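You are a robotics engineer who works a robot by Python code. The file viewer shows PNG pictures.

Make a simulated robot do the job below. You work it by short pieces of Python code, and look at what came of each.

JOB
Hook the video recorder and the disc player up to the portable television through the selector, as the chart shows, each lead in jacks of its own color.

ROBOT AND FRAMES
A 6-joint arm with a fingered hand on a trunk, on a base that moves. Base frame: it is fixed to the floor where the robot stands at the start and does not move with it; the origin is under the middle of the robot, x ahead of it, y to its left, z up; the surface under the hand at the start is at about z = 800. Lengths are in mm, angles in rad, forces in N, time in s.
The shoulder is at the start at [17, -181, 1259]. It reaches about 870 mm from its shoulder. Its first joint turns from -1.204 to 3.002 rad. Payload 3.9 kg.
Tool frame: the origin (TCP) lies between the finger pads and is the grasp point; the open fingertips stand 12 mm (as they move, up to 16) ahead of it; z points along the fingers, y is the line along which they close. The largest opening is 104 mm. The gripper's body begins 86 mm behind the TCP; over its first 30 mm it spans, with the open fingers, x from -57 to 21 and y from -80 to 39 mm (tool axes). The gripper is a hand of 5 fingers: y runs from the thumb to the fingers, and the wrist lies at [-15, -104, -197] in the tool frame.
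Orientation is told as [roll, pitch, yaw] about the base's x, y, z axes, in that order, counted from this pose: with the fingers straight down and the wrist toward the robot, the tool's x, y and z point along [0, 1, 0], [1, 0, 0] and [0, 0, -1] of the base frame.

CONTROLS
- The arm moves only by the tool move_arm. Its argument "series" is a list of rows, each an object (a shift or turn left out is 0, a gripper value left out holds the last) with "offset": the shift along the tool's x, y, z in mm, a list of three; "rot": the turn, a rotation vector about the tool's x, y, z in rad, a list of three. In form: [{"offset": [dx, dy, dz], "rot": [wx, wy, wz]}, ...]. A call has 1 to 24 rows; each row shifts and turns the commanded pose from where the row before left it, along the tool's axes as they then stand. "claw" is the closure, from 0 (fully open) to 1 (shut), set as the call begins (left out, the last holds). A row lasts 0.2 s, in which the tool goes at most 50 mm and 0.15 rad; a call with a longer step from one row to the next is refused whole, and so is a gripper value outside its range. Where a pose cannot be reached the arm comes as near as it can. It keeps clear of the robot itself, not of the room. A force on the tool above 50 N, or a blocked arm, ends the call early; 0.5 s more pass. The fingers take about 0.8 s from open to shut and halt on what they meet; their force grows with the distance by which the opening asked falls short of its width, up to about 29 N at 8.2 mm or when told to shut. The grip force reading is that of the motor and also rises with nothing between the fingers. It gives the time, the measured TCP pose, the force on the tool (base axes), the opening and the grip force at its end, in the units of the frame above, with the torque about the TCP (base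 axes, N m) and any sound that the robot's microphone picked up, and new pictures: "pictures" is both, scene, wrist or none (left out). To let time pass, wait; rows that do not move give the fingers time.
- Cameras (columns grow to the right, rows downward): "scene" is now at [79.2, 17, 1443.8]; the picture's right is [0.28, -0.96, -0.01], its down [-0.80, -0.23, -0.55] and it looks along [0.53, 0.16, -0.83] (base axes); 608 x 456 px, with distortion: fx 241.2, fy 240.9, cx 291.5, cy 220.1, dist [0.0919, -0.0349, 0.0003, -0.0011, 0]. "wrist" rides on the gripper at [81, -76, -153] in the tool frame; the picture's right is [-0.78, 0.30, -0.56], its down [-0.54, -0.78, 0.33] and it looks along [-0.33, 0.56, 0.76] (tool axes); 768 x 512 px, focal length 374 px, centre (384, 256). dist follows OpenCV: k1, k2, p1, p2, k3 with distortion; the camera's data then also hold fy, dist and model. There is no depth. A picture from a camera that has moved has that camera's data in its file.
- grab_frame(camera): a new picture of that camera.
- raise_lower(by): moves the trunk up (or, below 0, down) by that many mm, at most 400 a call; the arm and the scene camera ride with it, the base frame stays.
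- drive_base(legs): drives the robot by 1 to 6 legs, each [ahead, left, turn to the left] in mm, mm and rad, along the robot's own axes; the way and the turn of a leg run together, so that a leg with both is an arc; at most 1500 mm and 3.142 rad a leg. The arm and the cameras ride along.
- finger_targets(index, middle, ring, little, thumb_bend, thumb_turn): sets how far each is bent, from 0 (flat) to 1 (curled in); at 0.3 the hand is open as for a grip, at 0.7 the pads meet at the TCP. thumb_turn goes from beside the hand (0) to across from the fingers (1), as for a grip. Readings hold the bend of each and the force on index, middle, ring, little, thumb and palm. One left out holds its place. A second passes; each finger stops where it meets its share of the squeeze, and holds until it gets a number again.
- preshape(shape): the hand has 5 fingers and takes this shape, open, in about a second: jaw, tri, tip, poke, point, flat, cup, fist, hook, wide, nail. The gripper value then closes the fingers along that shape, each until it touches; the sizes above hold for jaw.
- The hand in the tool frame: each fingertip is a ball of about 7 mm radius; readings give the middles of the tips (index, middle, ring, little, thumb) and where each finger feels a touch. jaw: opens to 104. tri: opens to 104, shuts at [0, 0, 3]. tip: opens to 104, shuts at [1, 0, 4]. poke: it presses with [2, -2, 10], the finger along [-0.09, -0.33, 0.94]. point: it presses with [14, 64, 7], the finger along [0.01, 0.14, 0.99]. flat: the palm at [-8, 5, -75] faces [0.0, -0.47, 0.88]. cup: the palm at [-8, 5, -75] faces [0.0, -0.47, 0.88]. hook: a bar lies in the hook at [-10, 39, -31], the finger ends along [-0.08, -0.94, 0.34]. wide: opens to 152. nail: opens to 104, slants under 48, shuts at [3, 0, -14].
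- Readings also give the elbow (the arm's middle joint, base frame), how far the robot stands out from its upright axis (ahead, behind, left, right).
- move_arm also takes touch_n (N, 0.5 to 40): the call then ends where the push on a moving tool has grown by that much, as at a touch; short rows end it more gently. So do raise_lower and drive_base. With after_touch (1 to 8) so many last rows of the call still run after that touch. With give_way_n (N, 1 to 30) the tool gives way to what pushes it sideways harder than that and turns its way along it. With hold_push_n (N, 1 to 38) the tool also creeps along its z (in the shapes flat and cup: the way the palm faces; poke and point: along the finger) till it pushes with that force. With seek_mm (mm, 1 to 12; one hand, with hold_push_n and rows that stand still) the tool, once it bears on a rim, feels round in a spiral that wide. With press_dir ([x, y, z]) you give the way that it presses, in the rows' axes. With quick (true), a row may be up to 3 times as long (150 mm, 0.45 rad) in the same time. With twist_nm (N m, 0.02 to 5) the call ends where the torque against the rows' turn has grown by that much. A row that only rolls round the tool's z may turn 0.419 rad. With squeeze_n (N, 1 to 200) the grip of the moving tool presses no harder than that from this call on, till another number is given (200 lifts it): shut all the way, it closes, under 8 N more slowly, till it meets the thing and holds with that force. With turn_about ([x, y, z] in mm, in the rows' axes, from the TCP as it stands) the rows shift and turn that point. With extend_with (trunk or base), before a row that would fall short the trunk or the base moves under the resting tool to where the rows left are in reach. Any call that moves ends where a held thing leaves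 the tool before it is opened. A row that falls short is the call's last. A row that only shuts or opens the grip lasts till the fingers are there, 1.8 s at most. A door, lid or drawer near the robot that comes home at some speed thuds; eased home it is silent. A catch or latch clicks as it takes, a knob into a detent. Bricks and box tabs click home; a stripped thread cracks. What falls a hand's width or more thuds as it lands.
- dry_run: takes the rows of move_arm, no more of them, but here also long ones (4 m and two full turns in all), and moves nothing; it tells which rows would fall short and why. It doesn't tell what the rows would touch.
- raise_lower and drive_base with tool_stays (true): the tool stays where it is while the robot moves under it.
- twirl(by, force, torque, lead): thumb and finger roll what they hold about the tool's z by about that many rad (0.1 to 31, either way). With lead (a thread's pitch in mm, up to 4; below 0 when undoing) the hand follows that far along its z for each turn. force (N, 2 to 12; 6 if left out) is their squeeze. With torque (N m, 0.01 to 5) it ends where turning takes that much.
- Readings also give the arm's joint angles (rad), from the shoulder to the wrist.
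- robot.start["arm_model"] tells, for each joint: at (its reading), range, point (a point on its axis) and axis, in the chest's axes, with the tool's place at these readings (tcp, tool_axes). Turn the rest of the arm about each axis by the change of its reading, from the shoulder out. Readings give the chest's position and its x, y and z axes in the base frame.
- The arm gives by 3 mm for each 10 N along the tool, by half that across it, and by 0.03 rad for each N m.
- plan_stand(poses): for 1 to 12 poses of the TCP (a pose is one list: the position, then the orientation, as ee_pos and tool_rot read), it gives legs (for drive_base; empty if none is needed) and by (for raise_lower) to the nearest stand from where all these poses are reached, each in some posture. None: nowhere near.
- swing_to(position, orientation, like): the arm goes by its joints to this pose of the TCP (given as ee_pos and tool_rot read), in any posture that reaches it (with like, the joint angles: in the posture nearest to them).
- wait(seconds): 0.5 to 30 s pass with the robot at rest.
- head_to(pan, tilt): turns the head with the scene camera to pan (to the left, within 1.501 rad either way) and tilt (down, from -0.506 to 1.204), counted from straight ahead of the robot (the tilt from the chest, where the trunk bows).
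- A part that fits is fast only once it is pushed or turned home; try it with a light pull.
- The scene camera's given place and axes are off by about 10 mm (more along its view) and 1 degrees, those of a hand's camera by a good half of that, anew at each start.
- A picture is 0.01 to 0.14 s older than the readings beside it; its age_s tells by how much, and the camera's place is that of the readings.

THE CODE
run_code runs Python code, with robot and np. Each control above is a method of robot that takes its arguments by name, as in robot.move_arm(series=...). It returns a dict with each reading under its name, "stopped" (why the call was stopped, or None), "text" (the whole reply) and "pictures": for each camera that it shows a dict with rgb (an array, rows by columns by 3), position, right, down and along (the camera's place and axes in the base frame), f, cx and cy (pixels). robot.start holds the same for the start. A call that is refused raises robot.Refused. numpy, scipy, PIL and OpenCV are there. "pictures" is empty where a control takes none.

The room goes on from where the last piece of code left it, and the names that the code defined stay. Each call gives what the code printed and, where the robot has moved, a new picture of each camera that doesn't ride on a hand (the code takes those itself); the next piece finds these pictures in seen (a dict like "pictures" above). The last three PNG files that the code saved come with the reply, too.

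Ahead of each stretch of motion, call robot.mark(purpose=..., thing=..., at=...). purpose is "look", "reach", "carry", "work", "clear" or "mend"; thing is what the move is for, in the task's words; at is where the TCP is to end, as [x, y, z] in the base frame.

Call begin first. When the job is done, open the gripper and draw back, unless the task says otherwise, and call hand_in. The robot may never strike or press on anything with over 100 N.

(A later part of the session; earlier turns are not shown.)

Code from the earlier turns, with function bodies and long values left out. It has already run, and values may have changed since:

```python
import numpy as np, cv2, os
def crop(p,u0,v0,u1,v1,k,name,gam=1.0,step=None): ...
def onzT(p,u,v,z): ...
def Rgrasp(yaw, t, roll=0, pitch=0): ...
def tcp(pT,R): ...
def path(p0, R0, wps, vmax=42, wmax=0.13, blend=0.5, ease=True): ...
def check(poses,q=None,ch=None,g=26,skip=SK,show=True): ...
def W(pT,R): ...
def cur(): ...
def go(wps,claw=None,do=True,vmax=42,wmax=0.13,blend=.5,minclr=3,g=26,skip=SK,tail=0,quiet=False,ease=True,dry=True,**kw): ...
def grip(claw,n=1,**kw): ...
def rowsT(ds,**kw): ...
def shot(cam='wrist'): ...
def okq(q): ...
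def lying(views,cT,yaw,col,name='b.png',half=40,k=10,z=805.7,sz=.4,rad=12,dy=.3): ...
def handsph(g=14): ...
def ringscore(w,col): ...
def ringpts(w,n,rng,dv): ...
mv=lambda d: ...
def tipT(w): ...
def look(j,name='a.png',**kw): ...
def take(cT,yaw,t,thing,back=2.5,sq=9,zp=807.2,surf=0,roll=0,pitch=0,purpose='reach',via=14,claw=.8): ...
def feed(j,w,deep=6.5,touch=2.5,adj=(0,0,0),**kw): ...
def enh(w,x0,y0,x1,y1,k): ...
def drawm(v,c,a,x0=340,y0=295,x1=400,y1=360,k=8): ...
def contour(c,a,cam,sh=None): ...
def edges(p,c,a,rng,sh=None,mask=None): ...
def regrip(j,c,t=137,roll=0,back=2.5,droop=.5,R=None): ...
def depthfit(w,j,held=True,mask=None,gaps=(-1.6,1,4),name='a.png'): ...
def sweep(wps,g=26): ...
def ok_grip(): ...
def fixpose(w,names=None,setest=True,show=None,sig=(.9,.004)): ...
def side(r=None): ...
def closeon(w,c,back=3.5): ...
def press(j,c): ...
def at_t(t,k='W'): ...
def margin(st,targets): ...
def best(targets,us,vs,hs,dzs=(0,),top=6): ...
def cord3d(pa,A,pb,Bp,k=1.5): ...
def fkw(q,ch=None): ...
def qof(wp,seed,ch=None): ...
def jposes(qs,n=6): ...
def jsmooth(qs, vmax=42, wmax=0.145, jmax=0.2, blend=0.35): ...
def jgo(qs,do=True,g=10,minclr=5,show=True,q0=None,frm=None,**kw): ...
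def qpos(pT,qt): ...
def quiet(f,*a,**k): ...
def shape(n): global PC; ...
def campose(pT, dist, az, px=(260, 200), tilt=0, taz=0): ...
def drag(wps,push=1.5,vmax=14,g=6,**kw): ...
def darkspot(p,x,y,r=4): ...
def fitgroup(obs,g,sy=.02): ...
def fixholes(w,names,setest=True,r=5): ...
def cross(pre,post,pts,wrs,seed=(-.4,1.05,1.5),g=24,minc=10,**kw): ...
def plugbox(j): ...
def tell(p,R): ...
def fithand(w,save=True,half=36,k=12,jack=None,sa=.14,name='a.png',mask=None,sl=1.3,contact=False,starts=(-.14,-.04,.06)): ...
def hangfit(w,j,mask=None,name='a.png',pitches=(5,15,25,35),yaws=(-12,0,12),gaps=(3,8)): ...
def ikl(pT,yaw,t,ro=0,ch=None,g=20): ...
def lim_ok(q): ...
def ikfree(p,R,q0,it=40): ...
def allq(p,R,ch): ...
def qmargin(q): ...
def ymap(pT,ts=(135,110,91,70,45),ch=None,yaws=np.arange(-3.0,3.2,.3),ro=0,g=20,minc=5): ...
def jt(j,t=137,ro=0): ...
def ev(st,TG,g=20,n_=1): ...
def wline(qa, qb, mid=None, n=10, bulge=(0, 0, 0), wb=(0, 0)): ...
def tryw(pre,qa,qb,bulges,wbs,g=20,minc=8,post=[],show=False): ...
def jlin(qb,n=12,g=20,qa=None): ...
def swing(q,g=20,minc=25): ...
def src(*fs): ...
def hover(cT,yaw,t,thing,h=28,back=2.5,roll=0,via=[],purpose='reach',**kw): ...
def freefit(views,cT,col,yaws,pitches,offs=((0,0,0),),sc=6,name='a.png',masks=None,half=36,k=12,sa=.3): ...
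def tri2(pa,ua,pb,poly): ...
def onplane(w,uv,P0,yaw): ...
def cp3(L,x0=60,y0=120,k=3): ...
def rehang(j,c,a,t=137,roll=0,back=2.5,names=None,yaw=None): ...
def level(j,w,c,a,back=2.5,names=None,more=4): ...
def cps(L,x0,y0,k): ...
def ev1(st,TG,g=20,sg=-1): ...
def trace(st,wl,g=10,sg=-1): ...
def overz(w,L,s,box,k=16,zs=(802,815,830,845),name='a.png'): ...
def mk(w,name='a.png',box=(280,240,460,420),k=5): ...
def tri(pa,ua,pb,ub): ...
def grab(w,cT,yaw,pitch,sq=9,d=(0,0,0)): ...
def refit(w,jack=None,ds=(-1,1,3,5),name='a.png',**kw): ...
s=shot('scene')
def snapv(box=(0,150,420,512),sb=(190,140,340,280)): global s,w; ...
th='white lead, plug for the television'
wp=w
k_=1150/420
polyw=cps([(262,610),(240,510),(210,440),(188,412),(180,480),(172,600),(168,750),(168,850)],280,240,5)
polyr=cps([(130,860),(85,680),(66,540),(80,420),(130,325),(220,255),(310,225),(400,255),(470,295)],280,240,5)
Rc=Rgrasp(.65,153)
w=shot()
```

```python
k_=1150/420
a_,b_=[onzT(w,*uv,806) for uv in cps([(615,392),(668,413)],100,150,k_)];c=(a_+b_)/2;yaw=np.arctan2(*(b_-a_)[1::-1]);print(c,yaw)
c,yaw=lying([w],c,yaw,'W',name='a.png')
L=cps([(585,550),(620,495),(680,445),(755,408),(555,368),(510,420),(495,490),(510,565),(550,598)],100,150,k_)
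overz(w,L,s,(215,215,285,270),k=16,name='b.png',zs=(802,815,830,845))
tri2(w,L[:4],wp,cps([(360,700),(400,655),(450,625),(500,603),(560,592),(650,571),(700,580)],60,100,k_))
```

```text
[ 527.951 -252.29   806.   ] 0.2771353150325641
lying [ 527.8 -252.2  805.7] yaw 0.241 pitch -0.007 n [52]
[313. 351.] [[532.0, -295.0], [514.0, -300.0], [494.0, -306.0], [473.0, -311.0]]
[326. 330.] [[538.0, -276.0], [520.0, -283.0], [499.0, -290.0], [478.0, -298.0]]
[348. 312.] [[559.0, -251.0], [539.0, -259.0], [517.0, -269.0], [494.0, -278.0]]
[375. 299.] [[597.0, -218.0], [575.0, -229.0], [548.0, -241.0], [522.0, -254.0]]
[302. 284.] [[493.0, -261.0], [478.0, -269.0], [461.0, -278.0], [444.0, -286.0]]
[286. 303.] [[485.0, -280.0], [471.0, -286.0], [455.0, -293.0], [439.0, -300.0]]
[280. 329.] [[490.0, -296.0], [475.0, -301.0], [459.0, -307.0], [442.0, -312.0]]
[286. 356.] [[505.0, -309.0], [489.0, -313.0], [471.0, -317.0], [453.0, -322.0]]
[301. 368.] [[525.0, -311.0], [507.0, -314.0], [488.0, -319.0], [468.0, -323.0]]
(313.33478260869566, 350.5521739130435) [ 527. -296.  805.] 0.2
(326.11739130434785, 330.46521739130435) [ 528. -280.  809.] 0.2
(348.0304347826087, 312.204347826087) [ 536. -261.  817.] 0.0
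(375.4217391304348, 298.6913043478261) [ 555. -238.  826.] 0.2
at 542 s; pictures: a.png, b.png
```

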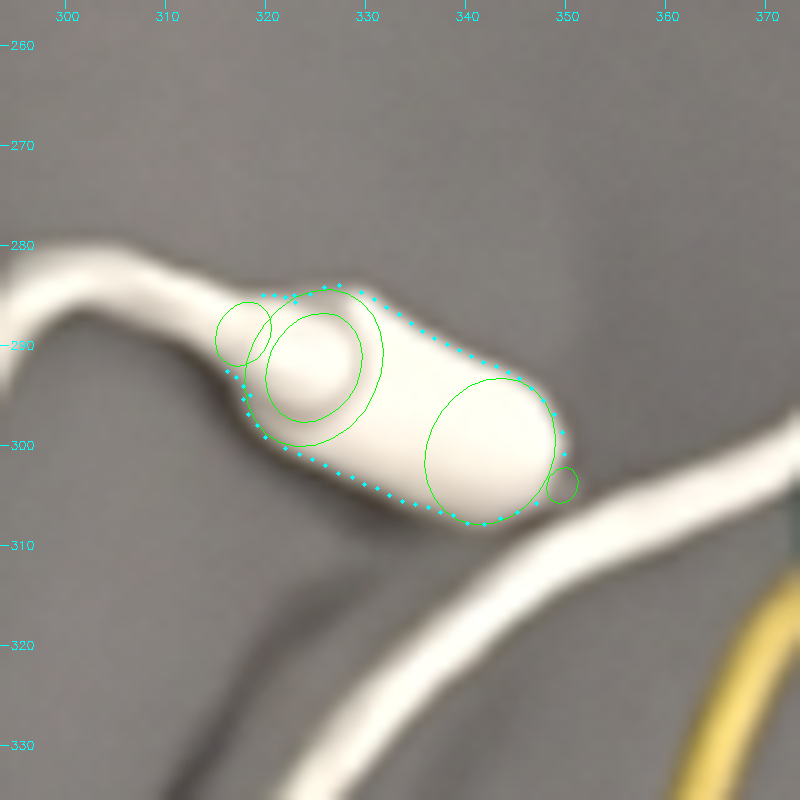

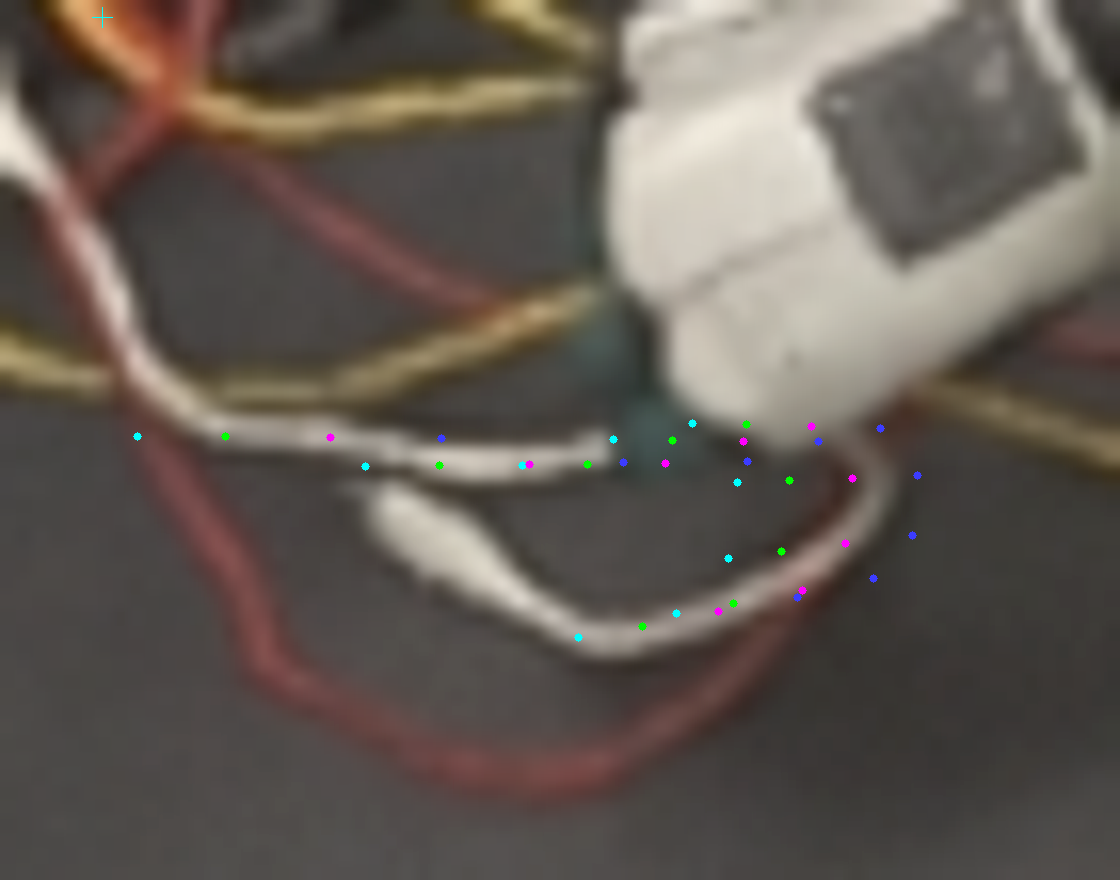

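```python
for yw in (-1.3,-1.1):
    Rc=Rgrasp(yw,150);p0,R0=cur()
    ps=path(p0,R0,[W([460,-303,865],Rc),W([460,-306,826],Rc)]);print(yw);e,c_,q=check(ps,g=20)
    for end,y2 in (([315,-240,865],yw),([315,-240,865],-.7),([300,-270,865],yw),([350,-190,875],-.6)):
        ps2=path(*ps[-1],[W([448,-298,860],Rc),W(end,Rgrasp(y2,150))],vmax=20);print('   ',end,y2,end=' ');check(ps2,q=q,g=4)
```

```text
-1.3
rows 12 ik err 0.0 jump 0.15 q end [ 0.09 -0.02  0.    1.82 -0.26 -1.11 -0.45] [(76.0, 'palm', 'table', 11), (110.0, 'hub', 'chart', 11), (115.0, 'cam', 'rec', 11), (143.0, 'flange', 'disc', 0)]
    [315, -240, 865] -1.3 rows 11 ik err 29.0 jump 0.07 q end [-0.29 -0.4   0.    2.32 -0.46 -1.12 -0.81] [(85.0, 'palm', 'table', 0), (112.0, 'cam', 'rec', 3), (113.0, 'hub', 'chart', 0)]
    [315, -240, 865] -0.7 rows 11 ik err 0.0 jump 0.08 q end [-0.38  0.09  0.    2.46  0.26 -1.26 -0.97] [(85.0, 'palm', 'table', 0), (113.0, 'hub', 'chart', 0), (114.0, 'cam', 'rec', 0)]
    [300, -270, 865] -1.3 rows 11 ik err 0.0 jump 0.07 q end [-0.34 -0.3   0.    2.37 -0.36 -1.17 -0.69] [(85.0, 'palm', 'table', 0), (113.0, 'hub', 'chart', 0), (114.0, 'cam', 'rec', 0)]
    [350, -190, 875] -0.6 rows 11 ik err 0.0 jump 0.1 q end [-0.2  -0.2   0.    2.4   0.17 -1.45 -1.24] [(85.0, 'palm', 'table', 0), (94.0, 'idx', 'rec', 10), (102.0, 'curl', 'chart', 10)]
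-1.1
rows 11 ik err 0.0 jump 0.14 q end [ 0.06  0.07  0.    1.88 -0.03 -1.11 -0.63] [(76.0, 'palm', 'table', 10), (139.0, 'curl', 'p_oR', 10), (140.0, 'hub', 'chart', 10), (143.0, 'flange', 'disc', 0)]
    [315, -240, 865] -1.1 rows 11 ik err 0.0 jump 0.07 q end [-0.32 -0.34  0.    2.39 -0.22 -1.2  -0.93] [(85.0, 'palm', 'table', 0), (134.0, 'palm', 'rec', 10), (143.0, 'curl', 'p_oR', 0), (146.0, 'idx', 'chart', 7)]
    [315, -240, 865] -0.7 rows 11 ik err 0.0 jump 0.08 q end [-0.38  0.09  0.    2.46  0.26 -1.26 -0.97] [(85.0, 'palm', 'table', 0), (139.0, 'idx', 'rec', 10), (143.0, 'curl', 'p_oR', 0), (148.0, 'hub', 'chart', 1)]
    [300, -270, 865] -1.1 rows 11 ik err 0.0 jump 0.07 q end [-0.39 -0.13  0.    2.43 -0.12 -1.2  -0.77] [(85.0, 'palm', 'table', 0), (143.0, 'cam', 'rec', 0), (143.0, 'curl', 'p_oR', 0), (148.0, 'hub', 'chart', 1)]
    [350, -190, 875] -0.6 rows 11 ik err 0.0 jump 0.08 q end [-0.2  -0.2   0.    2.4   0.17 -1.45 -1.24] [(85.0, 'palm', 'table', 0), (94.0, 'idx', 'rec', 10), (102.0, 'curl', 'chart', 10), (143.0, 'curl', 'p_oR', 0)]
at 542 s; pictures: none, as the robot has not moved
```

```python
wp=w
Rc=Rgrasp(-1.15,150)
robot.mark(purpose='reach',thing=th+', cord',at=tcp(np.array([460,-306,826.]),Rc).tolist())
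go([W([462,-302,872],Rgrasp(-.9,149)),W([461,-304,852],Rc)],claw=.8,g=20)
w=shot();mk(w);crop(w,100,150,520,512,2.7,'b.png',.8)
```

```text
rows 10 ik err 0.0 jump 0.15 q end [ 0.09  0.04  0.    1.93 -0.09 -1.2  -0.6 ] [(102.0, 'palm', 'table', 9), (137.0, 'hub', 'chart', 9), (139.0, 'cam', 'rec', 9), (142.0, 'curl', 'p_oR', 8)]
t 544.9 | pinch [ 460.7 -303.5  851.4] F [ 0.2  1.  -0.3] gap 20.7 grip 0.0 ff [0.1, 0.0, 0.1, 0.0, 0.0, 0.0] q [ 0.09  0.02  1.93 -0.11 -1.2  -0.6 ]
at 545 s; pictures: scene, a.png, b.png
```

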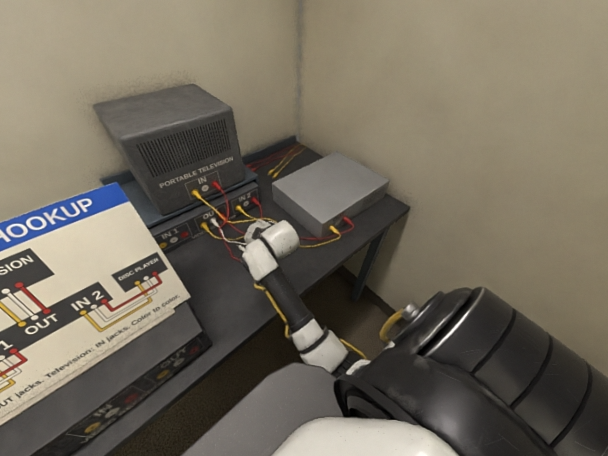

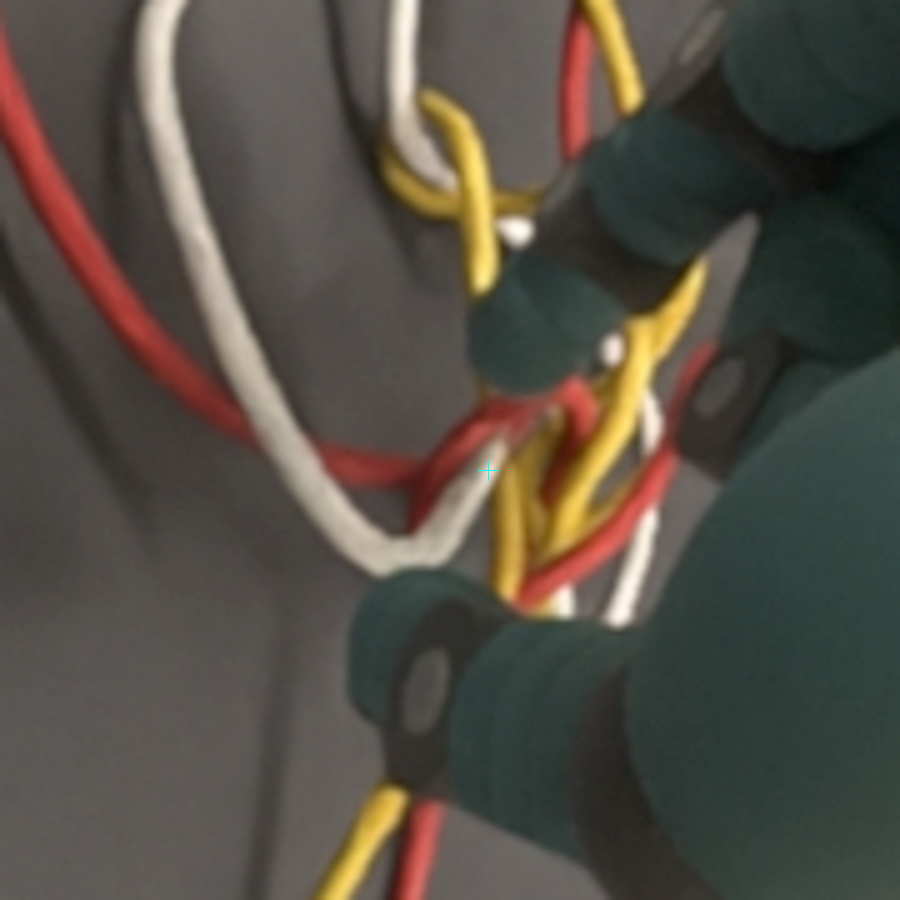

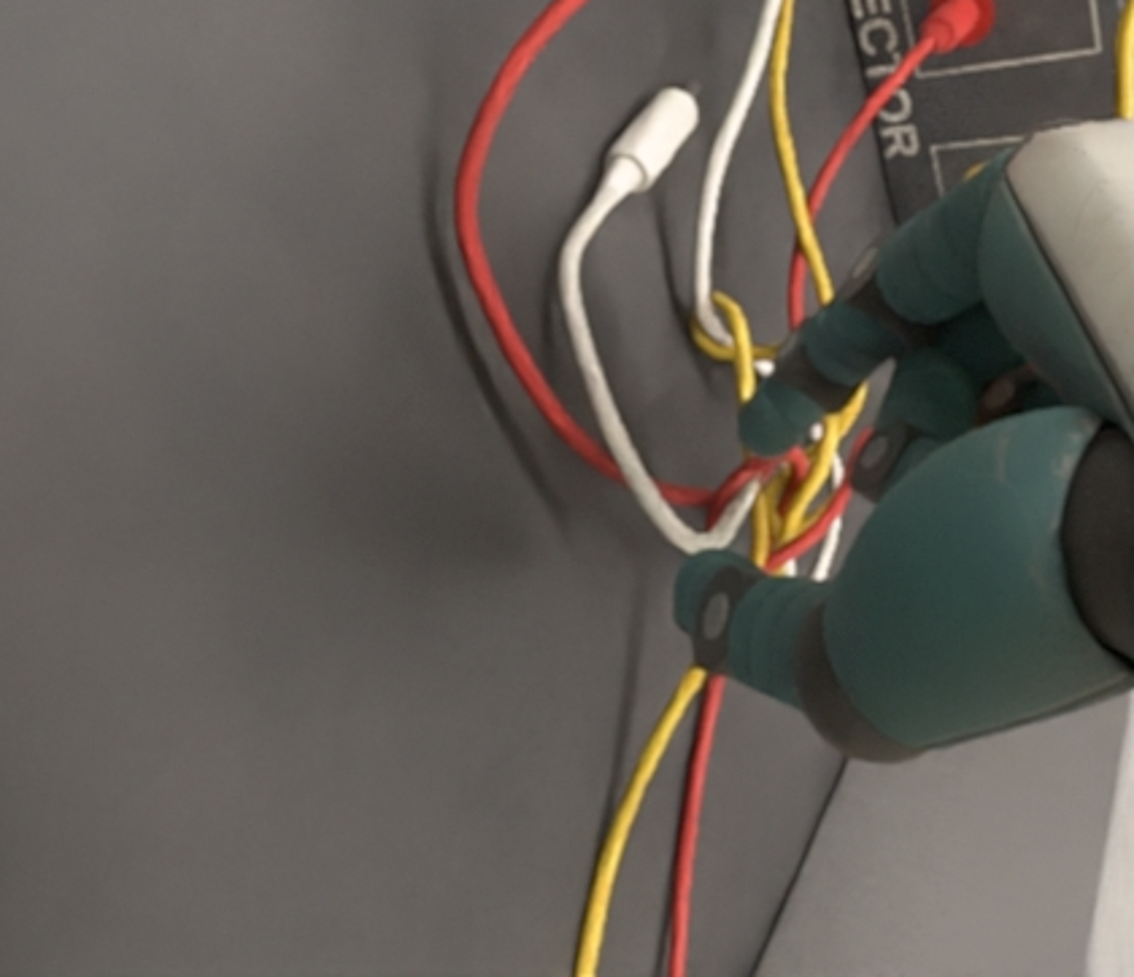

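```python
k_=1150/420
pw=cps([(590,378),(555,368),(530,385),(510,420),(497,470),(497,520),(510,565),(545,595),(580,615)],100,150,k_)
pr=cps([(540,230),(500,310),(475,400),(475,480),(490,560),(530,610),(580,635)],100,150,k_)
tri2(w,cps([(160,110),(215,290),(270,420),(330,510),(385,558),(430,545),(480,480)],280,240,5),wp,pw);print()
tri2(w,cps([(40,165),(150,340),(240,420),(340,462),(410,472)],280,240,5),wp,pr);print()
tri2(w,cps([(420,510),(460,435),(520,410)],280,240,5),wp,cps([(480,680),(485,630),(510,595),(555,577),(590,600)],100,150,k_))
```

```text
(311.6, 261.6) [ 490. -276.  798.] 0.1
(322.6, 297.6) [ 468. -287.  817.] 0.8
(333.6, 323.6) [ 449. -290.  836.] 0.0
(345.6, 341.6) [ 457. -308.  832.] 0.1
(356.6, 351.2) [ 459. -315.  836.] 0.3
(365.6, 348.6) [ 466. -319.  837.] 0.1
(375.6, 335.6) [ 479. -320.  836.] 0.2

(287.6, 272.6) [ 440. -256.  828.] 2.2
(309.6, 307.6) [ 457. -286.  817.] 0.1
(327.6, 323.6) [ 463. -301.  819.] 0.0
(347.6, 332.0) [ 473. -315.  822.] 0.2
(361.6, 334.0) [ 479. -320.  827.] 0.2

(363.6, 341.6) [ 476. -323.  828.] 0.1
(371.6, 326.6) [ 481. -316.  834.] 0.2
(383.6, 321.6) [ 488. -317.  838.] 0.2
at 545 s; pictures: none, as the robot has not moved
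```

```python
go([W([458,-308.5,826.5],Rc)],claw=.8,g=20,vmax=14,quiet=True)
w=shot();mk(w)
```

```text
t 545.7 | pinch [ 459.5 -307.3  826.2] F [-0.4 -1.5 -0.3] gap 20.7 grip 0.1 ff [0.1, 0.1, 0.0, 0.1, 0.0, 0.0] q [ 0.06  0.04  1.88 -0.1  -1.12 -0.59]
at 546 s; pictures: scene, a.png
```

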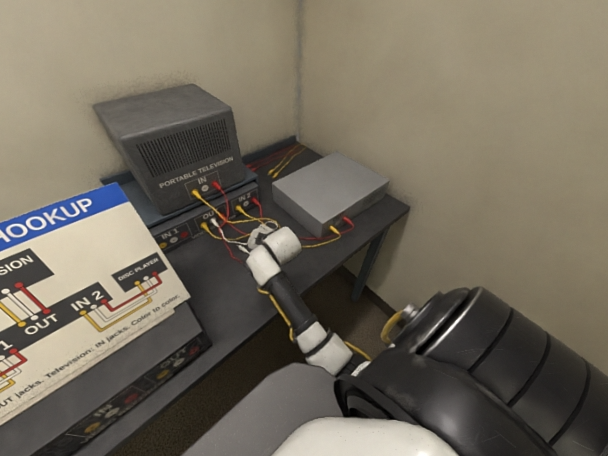

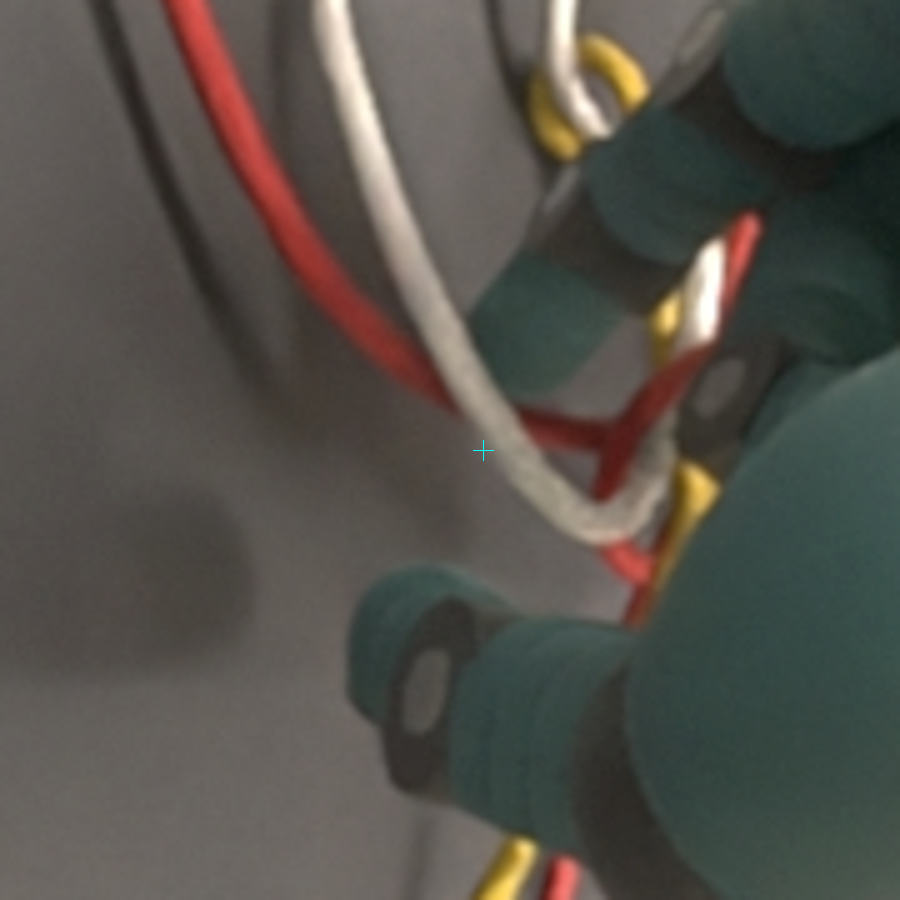

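```python
rowsT([[0,0,-2],[0,0,0],[0,0,0]],claw=1.0,squeeze_n=12)
w=shot();mk(w)
```

```text
t 546.8 | pinch [ 459.4 -308.5  824.6] F [ 0.2 -0.3  0.1] gap 0.0 grip 1.0 ff [0.0, 0.0, 0.0, 0.0, 0.1, 0.0] q [ 0.06  0.04  1.87 -0.1  -1.11 -0.59]
at 547 s; pictures: scene, a.png
```

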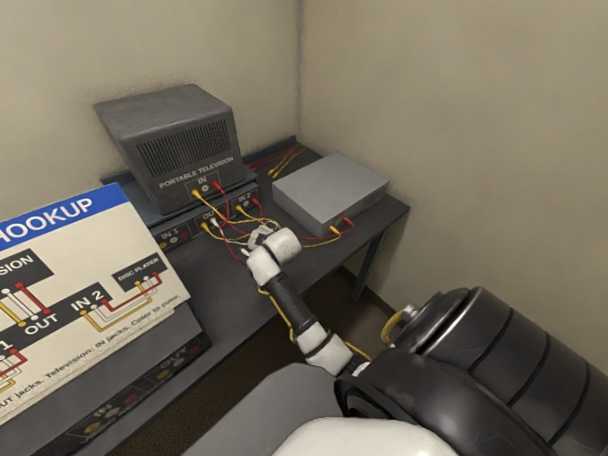

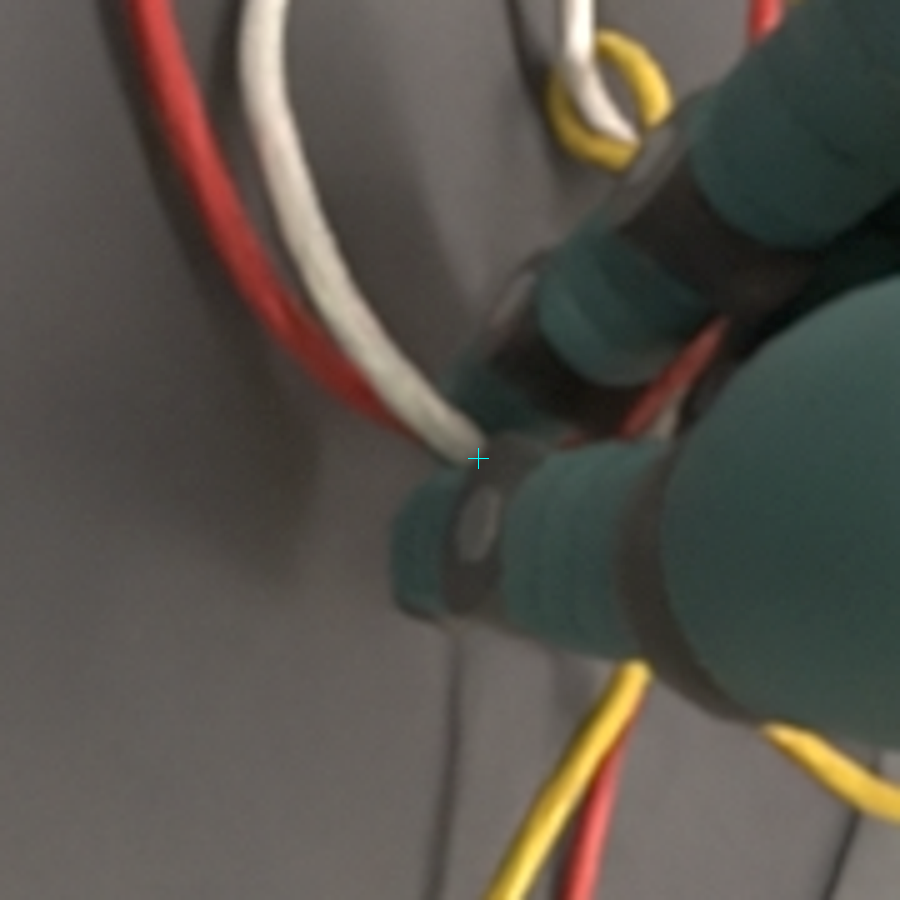

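```python
Rc2=Rgrasp(-1.1,150)
robot.mark(purpose='work',thing=th+', draw slack through the crossing cords',at=tcp(np.array([305,-252,868.]),Rc2).tolist())
r=go([W([450,-303,858],Rc),W([380,-278,866],Rc2)],g=4,vmax=12,touch_n=4.5,ease=False)
print(r['stopped']);snapv((150,100,570,512),(190,190,330,310))
```

```text
rows 9 ik err 0.0 jump 0.05 q end [-0.13 -0.05  0.    2.22 -0.1  -1.26 -0.7 ] [(86.0, 'palm', 'table', 0), (138.0, 'cam', 'rec', 0), (138.0, 'hub', 'chart', 0)]
Traceback (most recent call last):
  File "code320", line 4, in <module>
    r=go([W([450,-303,858],Rc),W([380,-278,866],Rc2)],g=4,vmax=12,touch_n=4.5,ease=False)
  File "code43", line 25, in go
    tx=dryrun();assert tx.startswith('every row'),tx
                       ~~~~~~~~~~~~~^^^^^^^^^^^^^
AssertionError: would fall short: row 6, 7, 8, 9 (row 6: the arm would meet the robot's body; short by 10.0 mm and 0.0 rad; another posture of the arm reaches the last pose; with extend_with the robot looks for a place from which the rows are in reach)
at 547 s; pictures: scene
```

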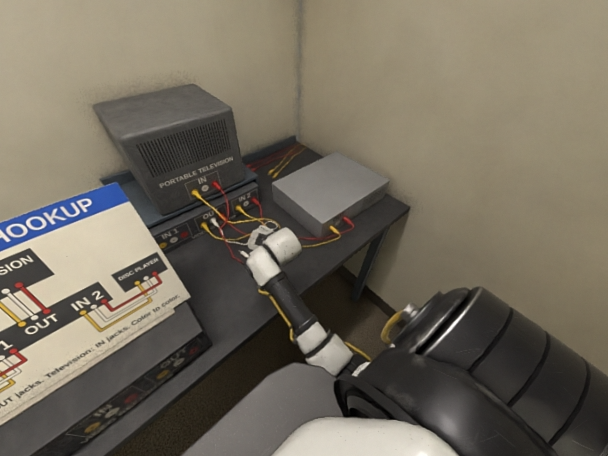

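```python
import io,contextlib
for end,y2 in (([305,-252,868],-.6),([305,-252,868],-.45),([295,-300,868],-.85),([295,-290,868],-.7),([330,-215,875],-.35),([290,-330,868],-1.0)):
    print(end,y2);mid=(np.array([450,-303,858])+end)/2
    go([W([450,-303,858],Rgrasp(-1.05,150)),W(mid,Rgrasp(-1.05*.4+y2*.6,150)),W(end,Rgrasp(y2,150))],g=4,vmax=14,do=False)
```

```text
[305, -252, 868] -0.6
rows 15 ik err 0.0 jump 0.06 q end [-0.46  0.35  0.    2.48  0.41 -1.14 -0.87] [(81.0, 'palm', 'table', 0), (139.0, 'hub', 'chart', 0), (140.0, 'cam', 'rec', 0), (147.0, 'curl', 'p_oR', 1)]
every row is in reach
[305, -252, 868] -0.45
rows 15 ik err 0.0 jump 0.07 q end [-0.5   0.57  0.    2.47  0.59 -1.03 -0.87] [(81.0, 'palm', 'table', 0), (139.0, 'hub', 'chart', 0), (140.0, 'cam', 'rec', 0), (147.0, 'curl', 'p_oR', 1)]
every row is in reach
[295, -300, 868] -0.85
rows 15 ik err 0.0 jump 0.07 q end [-0.56  0.48  0.    2.46  0.21 -1.01 -0.5 ] [(81.0, 'palm', 'table', 0), (139.0, 'hub', 'chart', 0), (140.0, 'cam', 'rec', 0), (147.0, 'curl', 'p_oR', 1)]
every row is in reach
[295, -290, 868] -0.7
rows 15 ik err 0.0 jump 0.07 q end [-0.6   0.62  0.    2.46  0.34 -0.92 -0.54] [(81.0, 'palm', 'table', 0), (139.0, 'hub', 'chart', 0), (140.0, 'cam', 'rec', 0), (147.0, 'curl', 'p_oR', 1)]
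every row is in reach
[330, -215, 875] -0.35
rows 15 ik err 0.0 jump 0.07 q end [-0.31  0.3   0.    2.45  0.61 -1.32 -1.11] [(81.0, 'palm', 'table', 0), (126.0, 'idx', 'rec', 14), (134.0, 'curl', 'chart', 14), (147.0, 'curl', 'p_oR', 1)]
every row is in reach
[290, -330, 868] -1.0
rows 16 ik err 0.0 jump 0.07 q end [-0.61  0.58  0.    2.43  0.09 -0.97 -0.23] [(81.0, 'palm', 'table', 0), (139.0, 'hub', 'chart', 0), (140.0, 'cam', 'rec', 0), (145.0, 'curl', 'disc', 8)]
every row is in reach
at 547 s; pictures: scene
```

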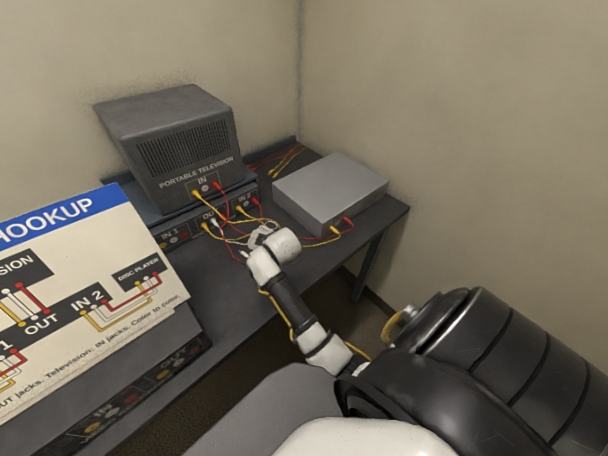

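```python
robot.mark(purpose='work',thing=th+', draw slack through the crossing cords',at=tcp(np.array([295,-300,862.]),Rgrasp(-.85,150)).tolist())
r=go([W([450,-305,856],Rgrasp(-1.08,150)),W([375,-302,860],Rgrasp(-.93,150))],g=4,vmax=12,touch_n=4.5,ease=False)
print(r['stopped']);snapv((150,50,610,512),(190,190,330,310))
```

```text
rows 9 ik err 0.0 jump 0.05 q end [-0.21  0.25  0.    2.25  0.19 -1.19 -0.66] [(86.0, 'palm', 'table', 0), (142.0, 'cam', 'rec', 0), (142.0, 'hub', 'chart', 0), (150.0, 'curl', 'p_oR', 1)]
t 552.0 | pinch [ 374.9 -302.   859. ] F [ 2.5 -0.3 -0.2] gap 0.0 grip 11.9 ff [0.1, 0.1, 0.0, 0.0, 0.1, 0.0] q [-0.2   0.22  2.26  0.17 -1.21 -0.68]
None
at 552 s; pictures: scene, a.png, b.png
```

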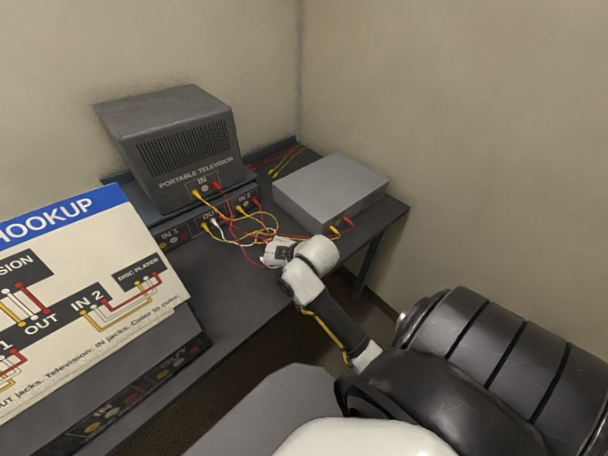

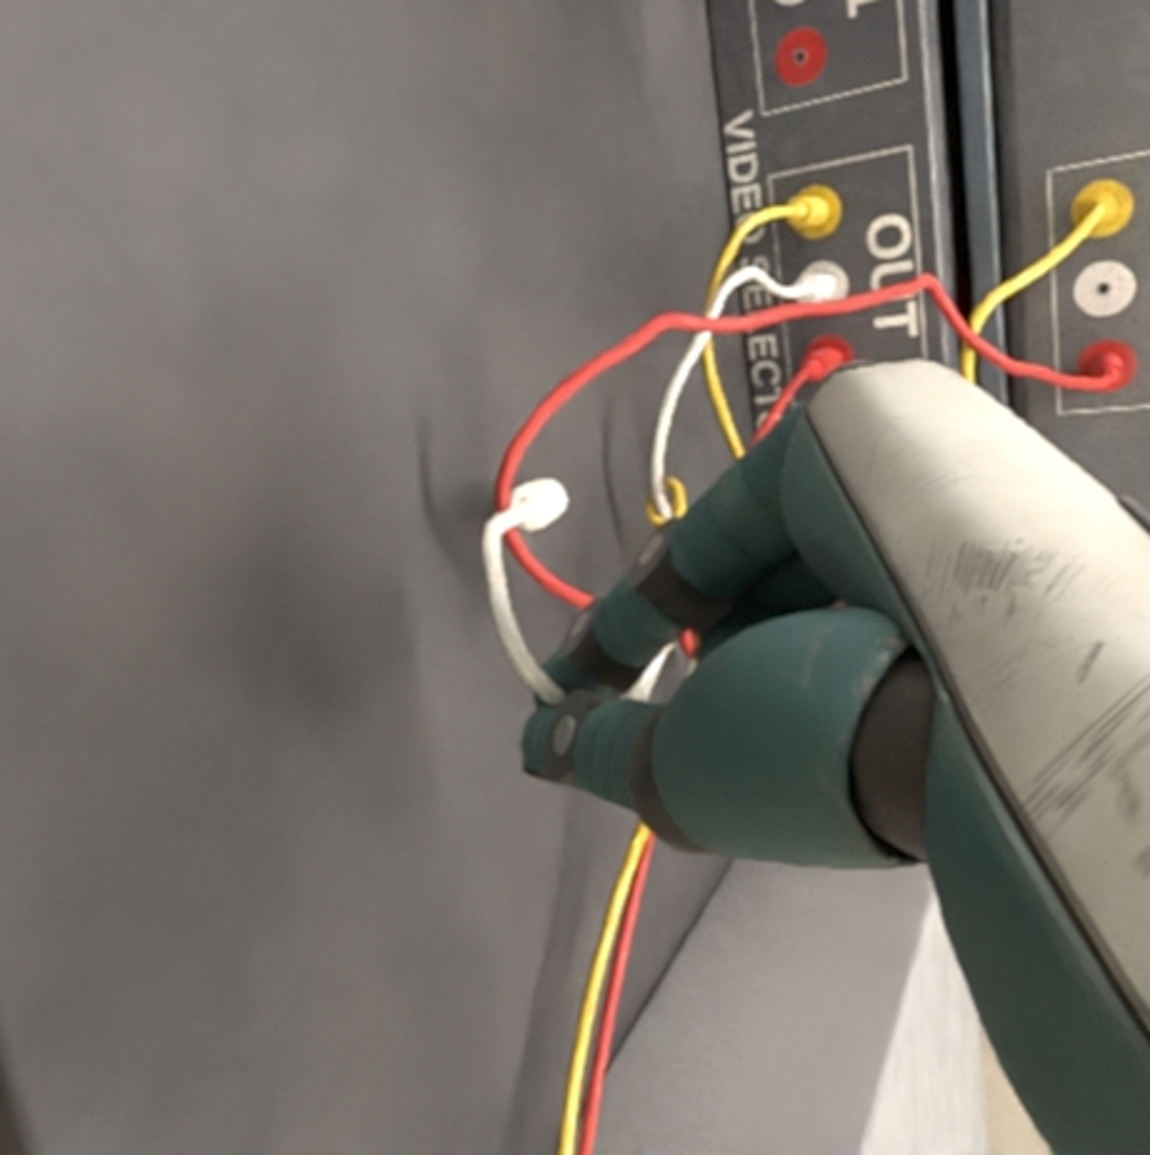

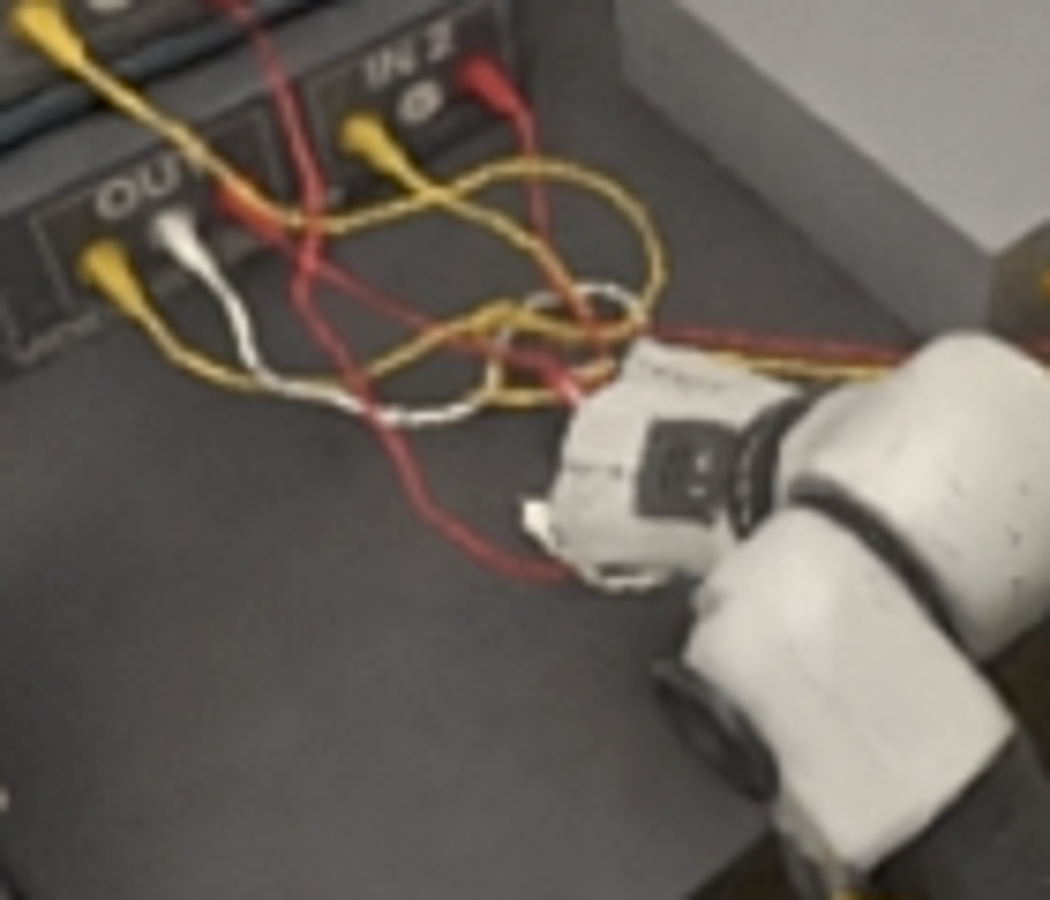

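```python
r=go([W([295,-298,868],Rgrasp(-.82,150))],g=4,vmax=12,touch_n=3,ease=False)
print(r['stopped']);snapv((150,50,610,512),(190,190,330,310))
```

```text
rows 7 ik err 0.0 jump 0.06 q end [-0.56  0.51  0.    2.46  0.24 -1.   -0.51] [(111.0, 'palm', 'table', 0), (160.0, 'curl', 'disc', 0), (188.0, 'idx', 'chart', 0), (193.0, 'palm', 'rec', 2)]
t 555.8 | pinch [ 293.9 -299.6  867.6] F [ 1.   0.  -0.6] gap 0.0 grip 11.4 ff [0.0, 0.0, 0.1, 0.1, 0.0, 0.0] q [-0.56  0.48  2.47  0.24 -1.02 -0.53]
None
at 556 s; pictures: scene, a.png, b.png
```

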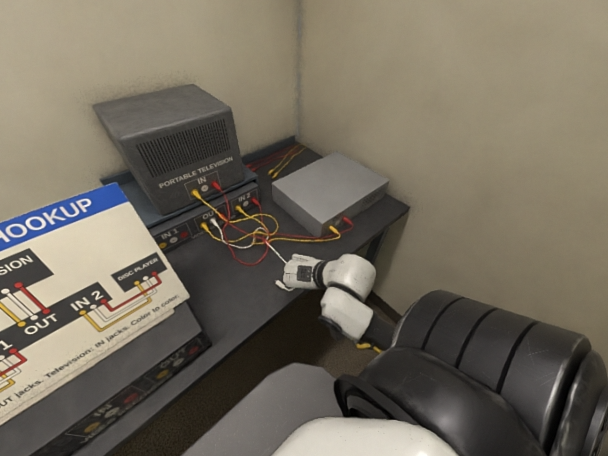

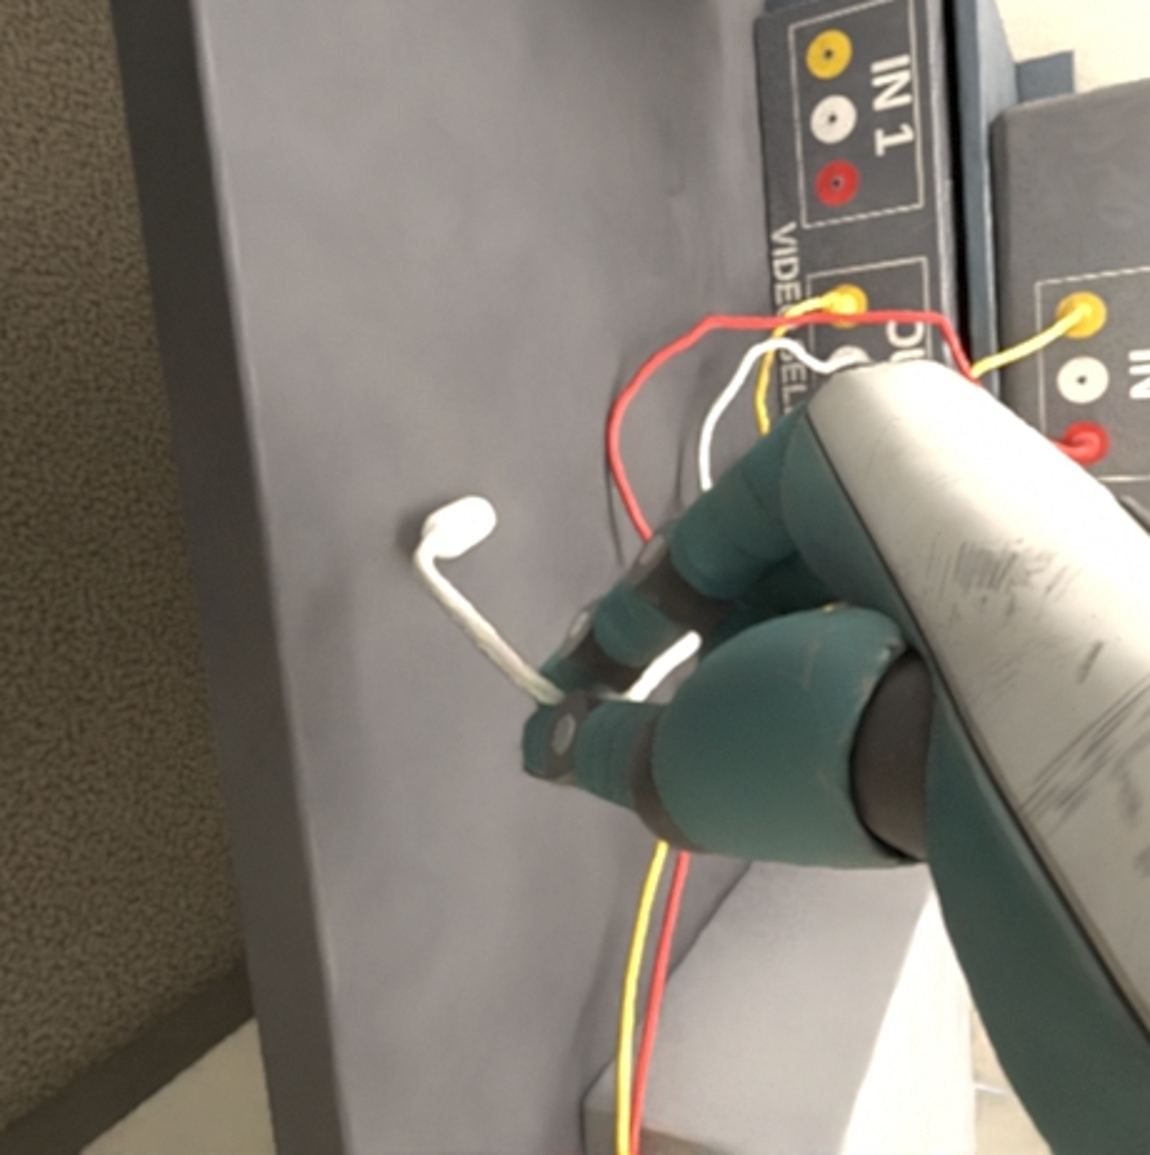

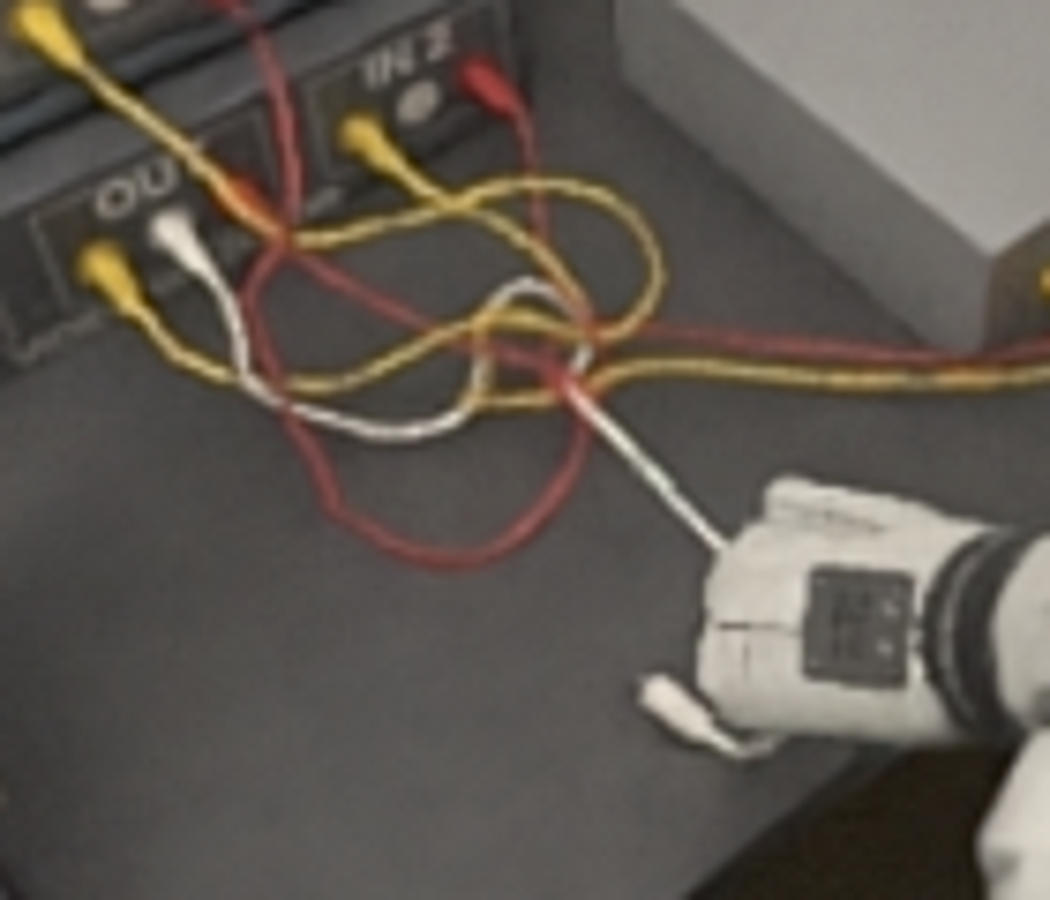

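```python
Rc3=Rgrasp(-.7,150)
robot.mark(purpose='clear',thing=th+', cord',at=tcp(np.array([298,-296,835.]),Rc3).tolist())
go([W([299,-296,835],Rc3)],g=4,vmax=16,quiet=True)
grip(.78,n=1)
robot.mark(purpose='reach',thing=th,at=tcp(np.array([350,-265,845.]),Rgrasp(.3,140)).tolist())
go([W([305,-292,862],Rc3),W([345,-268,862],Rgrasp(.2,142))],claw=.8,g=20)
snapv((100,100,520,512),(190,190,330,310))
```

```text
t 557.7 | pinch [ 301.  -292.6  835.8] F [ 1.  -0.2 -0.5] gap 0.0 grip 12.2 ff [0.0, 0.1, 0.0, 0.0, 0.0, 0.1] q [-0.55  0.48  2.38  0.36 -0.92 -0.7 ]
   miss [2.  3.4 0.8]
t 558.9 | pinch [ 301.  -292.7  836. ] F [-0.3 -0.7 -0.5] gap 23.9 grip 0.1 ff [0.0, 0.0, 0.1, 0.0, 0.0, 0.0] q [-0.55  0.48  2.38  0.36 -0.92 -0.7 ]
rows 9 ik err 0.0 jump 0.23 q end [-0.33  1.01  0.    2.18  1.52 -0.87 -1.73] [(105.0, 'palm', 'table', 0), (159.0, 'wrist', 'disc', 8), (183.0, 'curl', 'rec', 7)]
t 561.2 | pinch [ 345.  -268.8  861.3] F [1.  1.2 0.4] gap 20.0 grip 0.0 ff [0.0, 0.1, 0.0, 0.1, 0.0, 0.0] q [-0.33  1.    2.2   1.49 -0.88 -1.7 ]
at 561 s; pictures: scene, a.png, b.png
```

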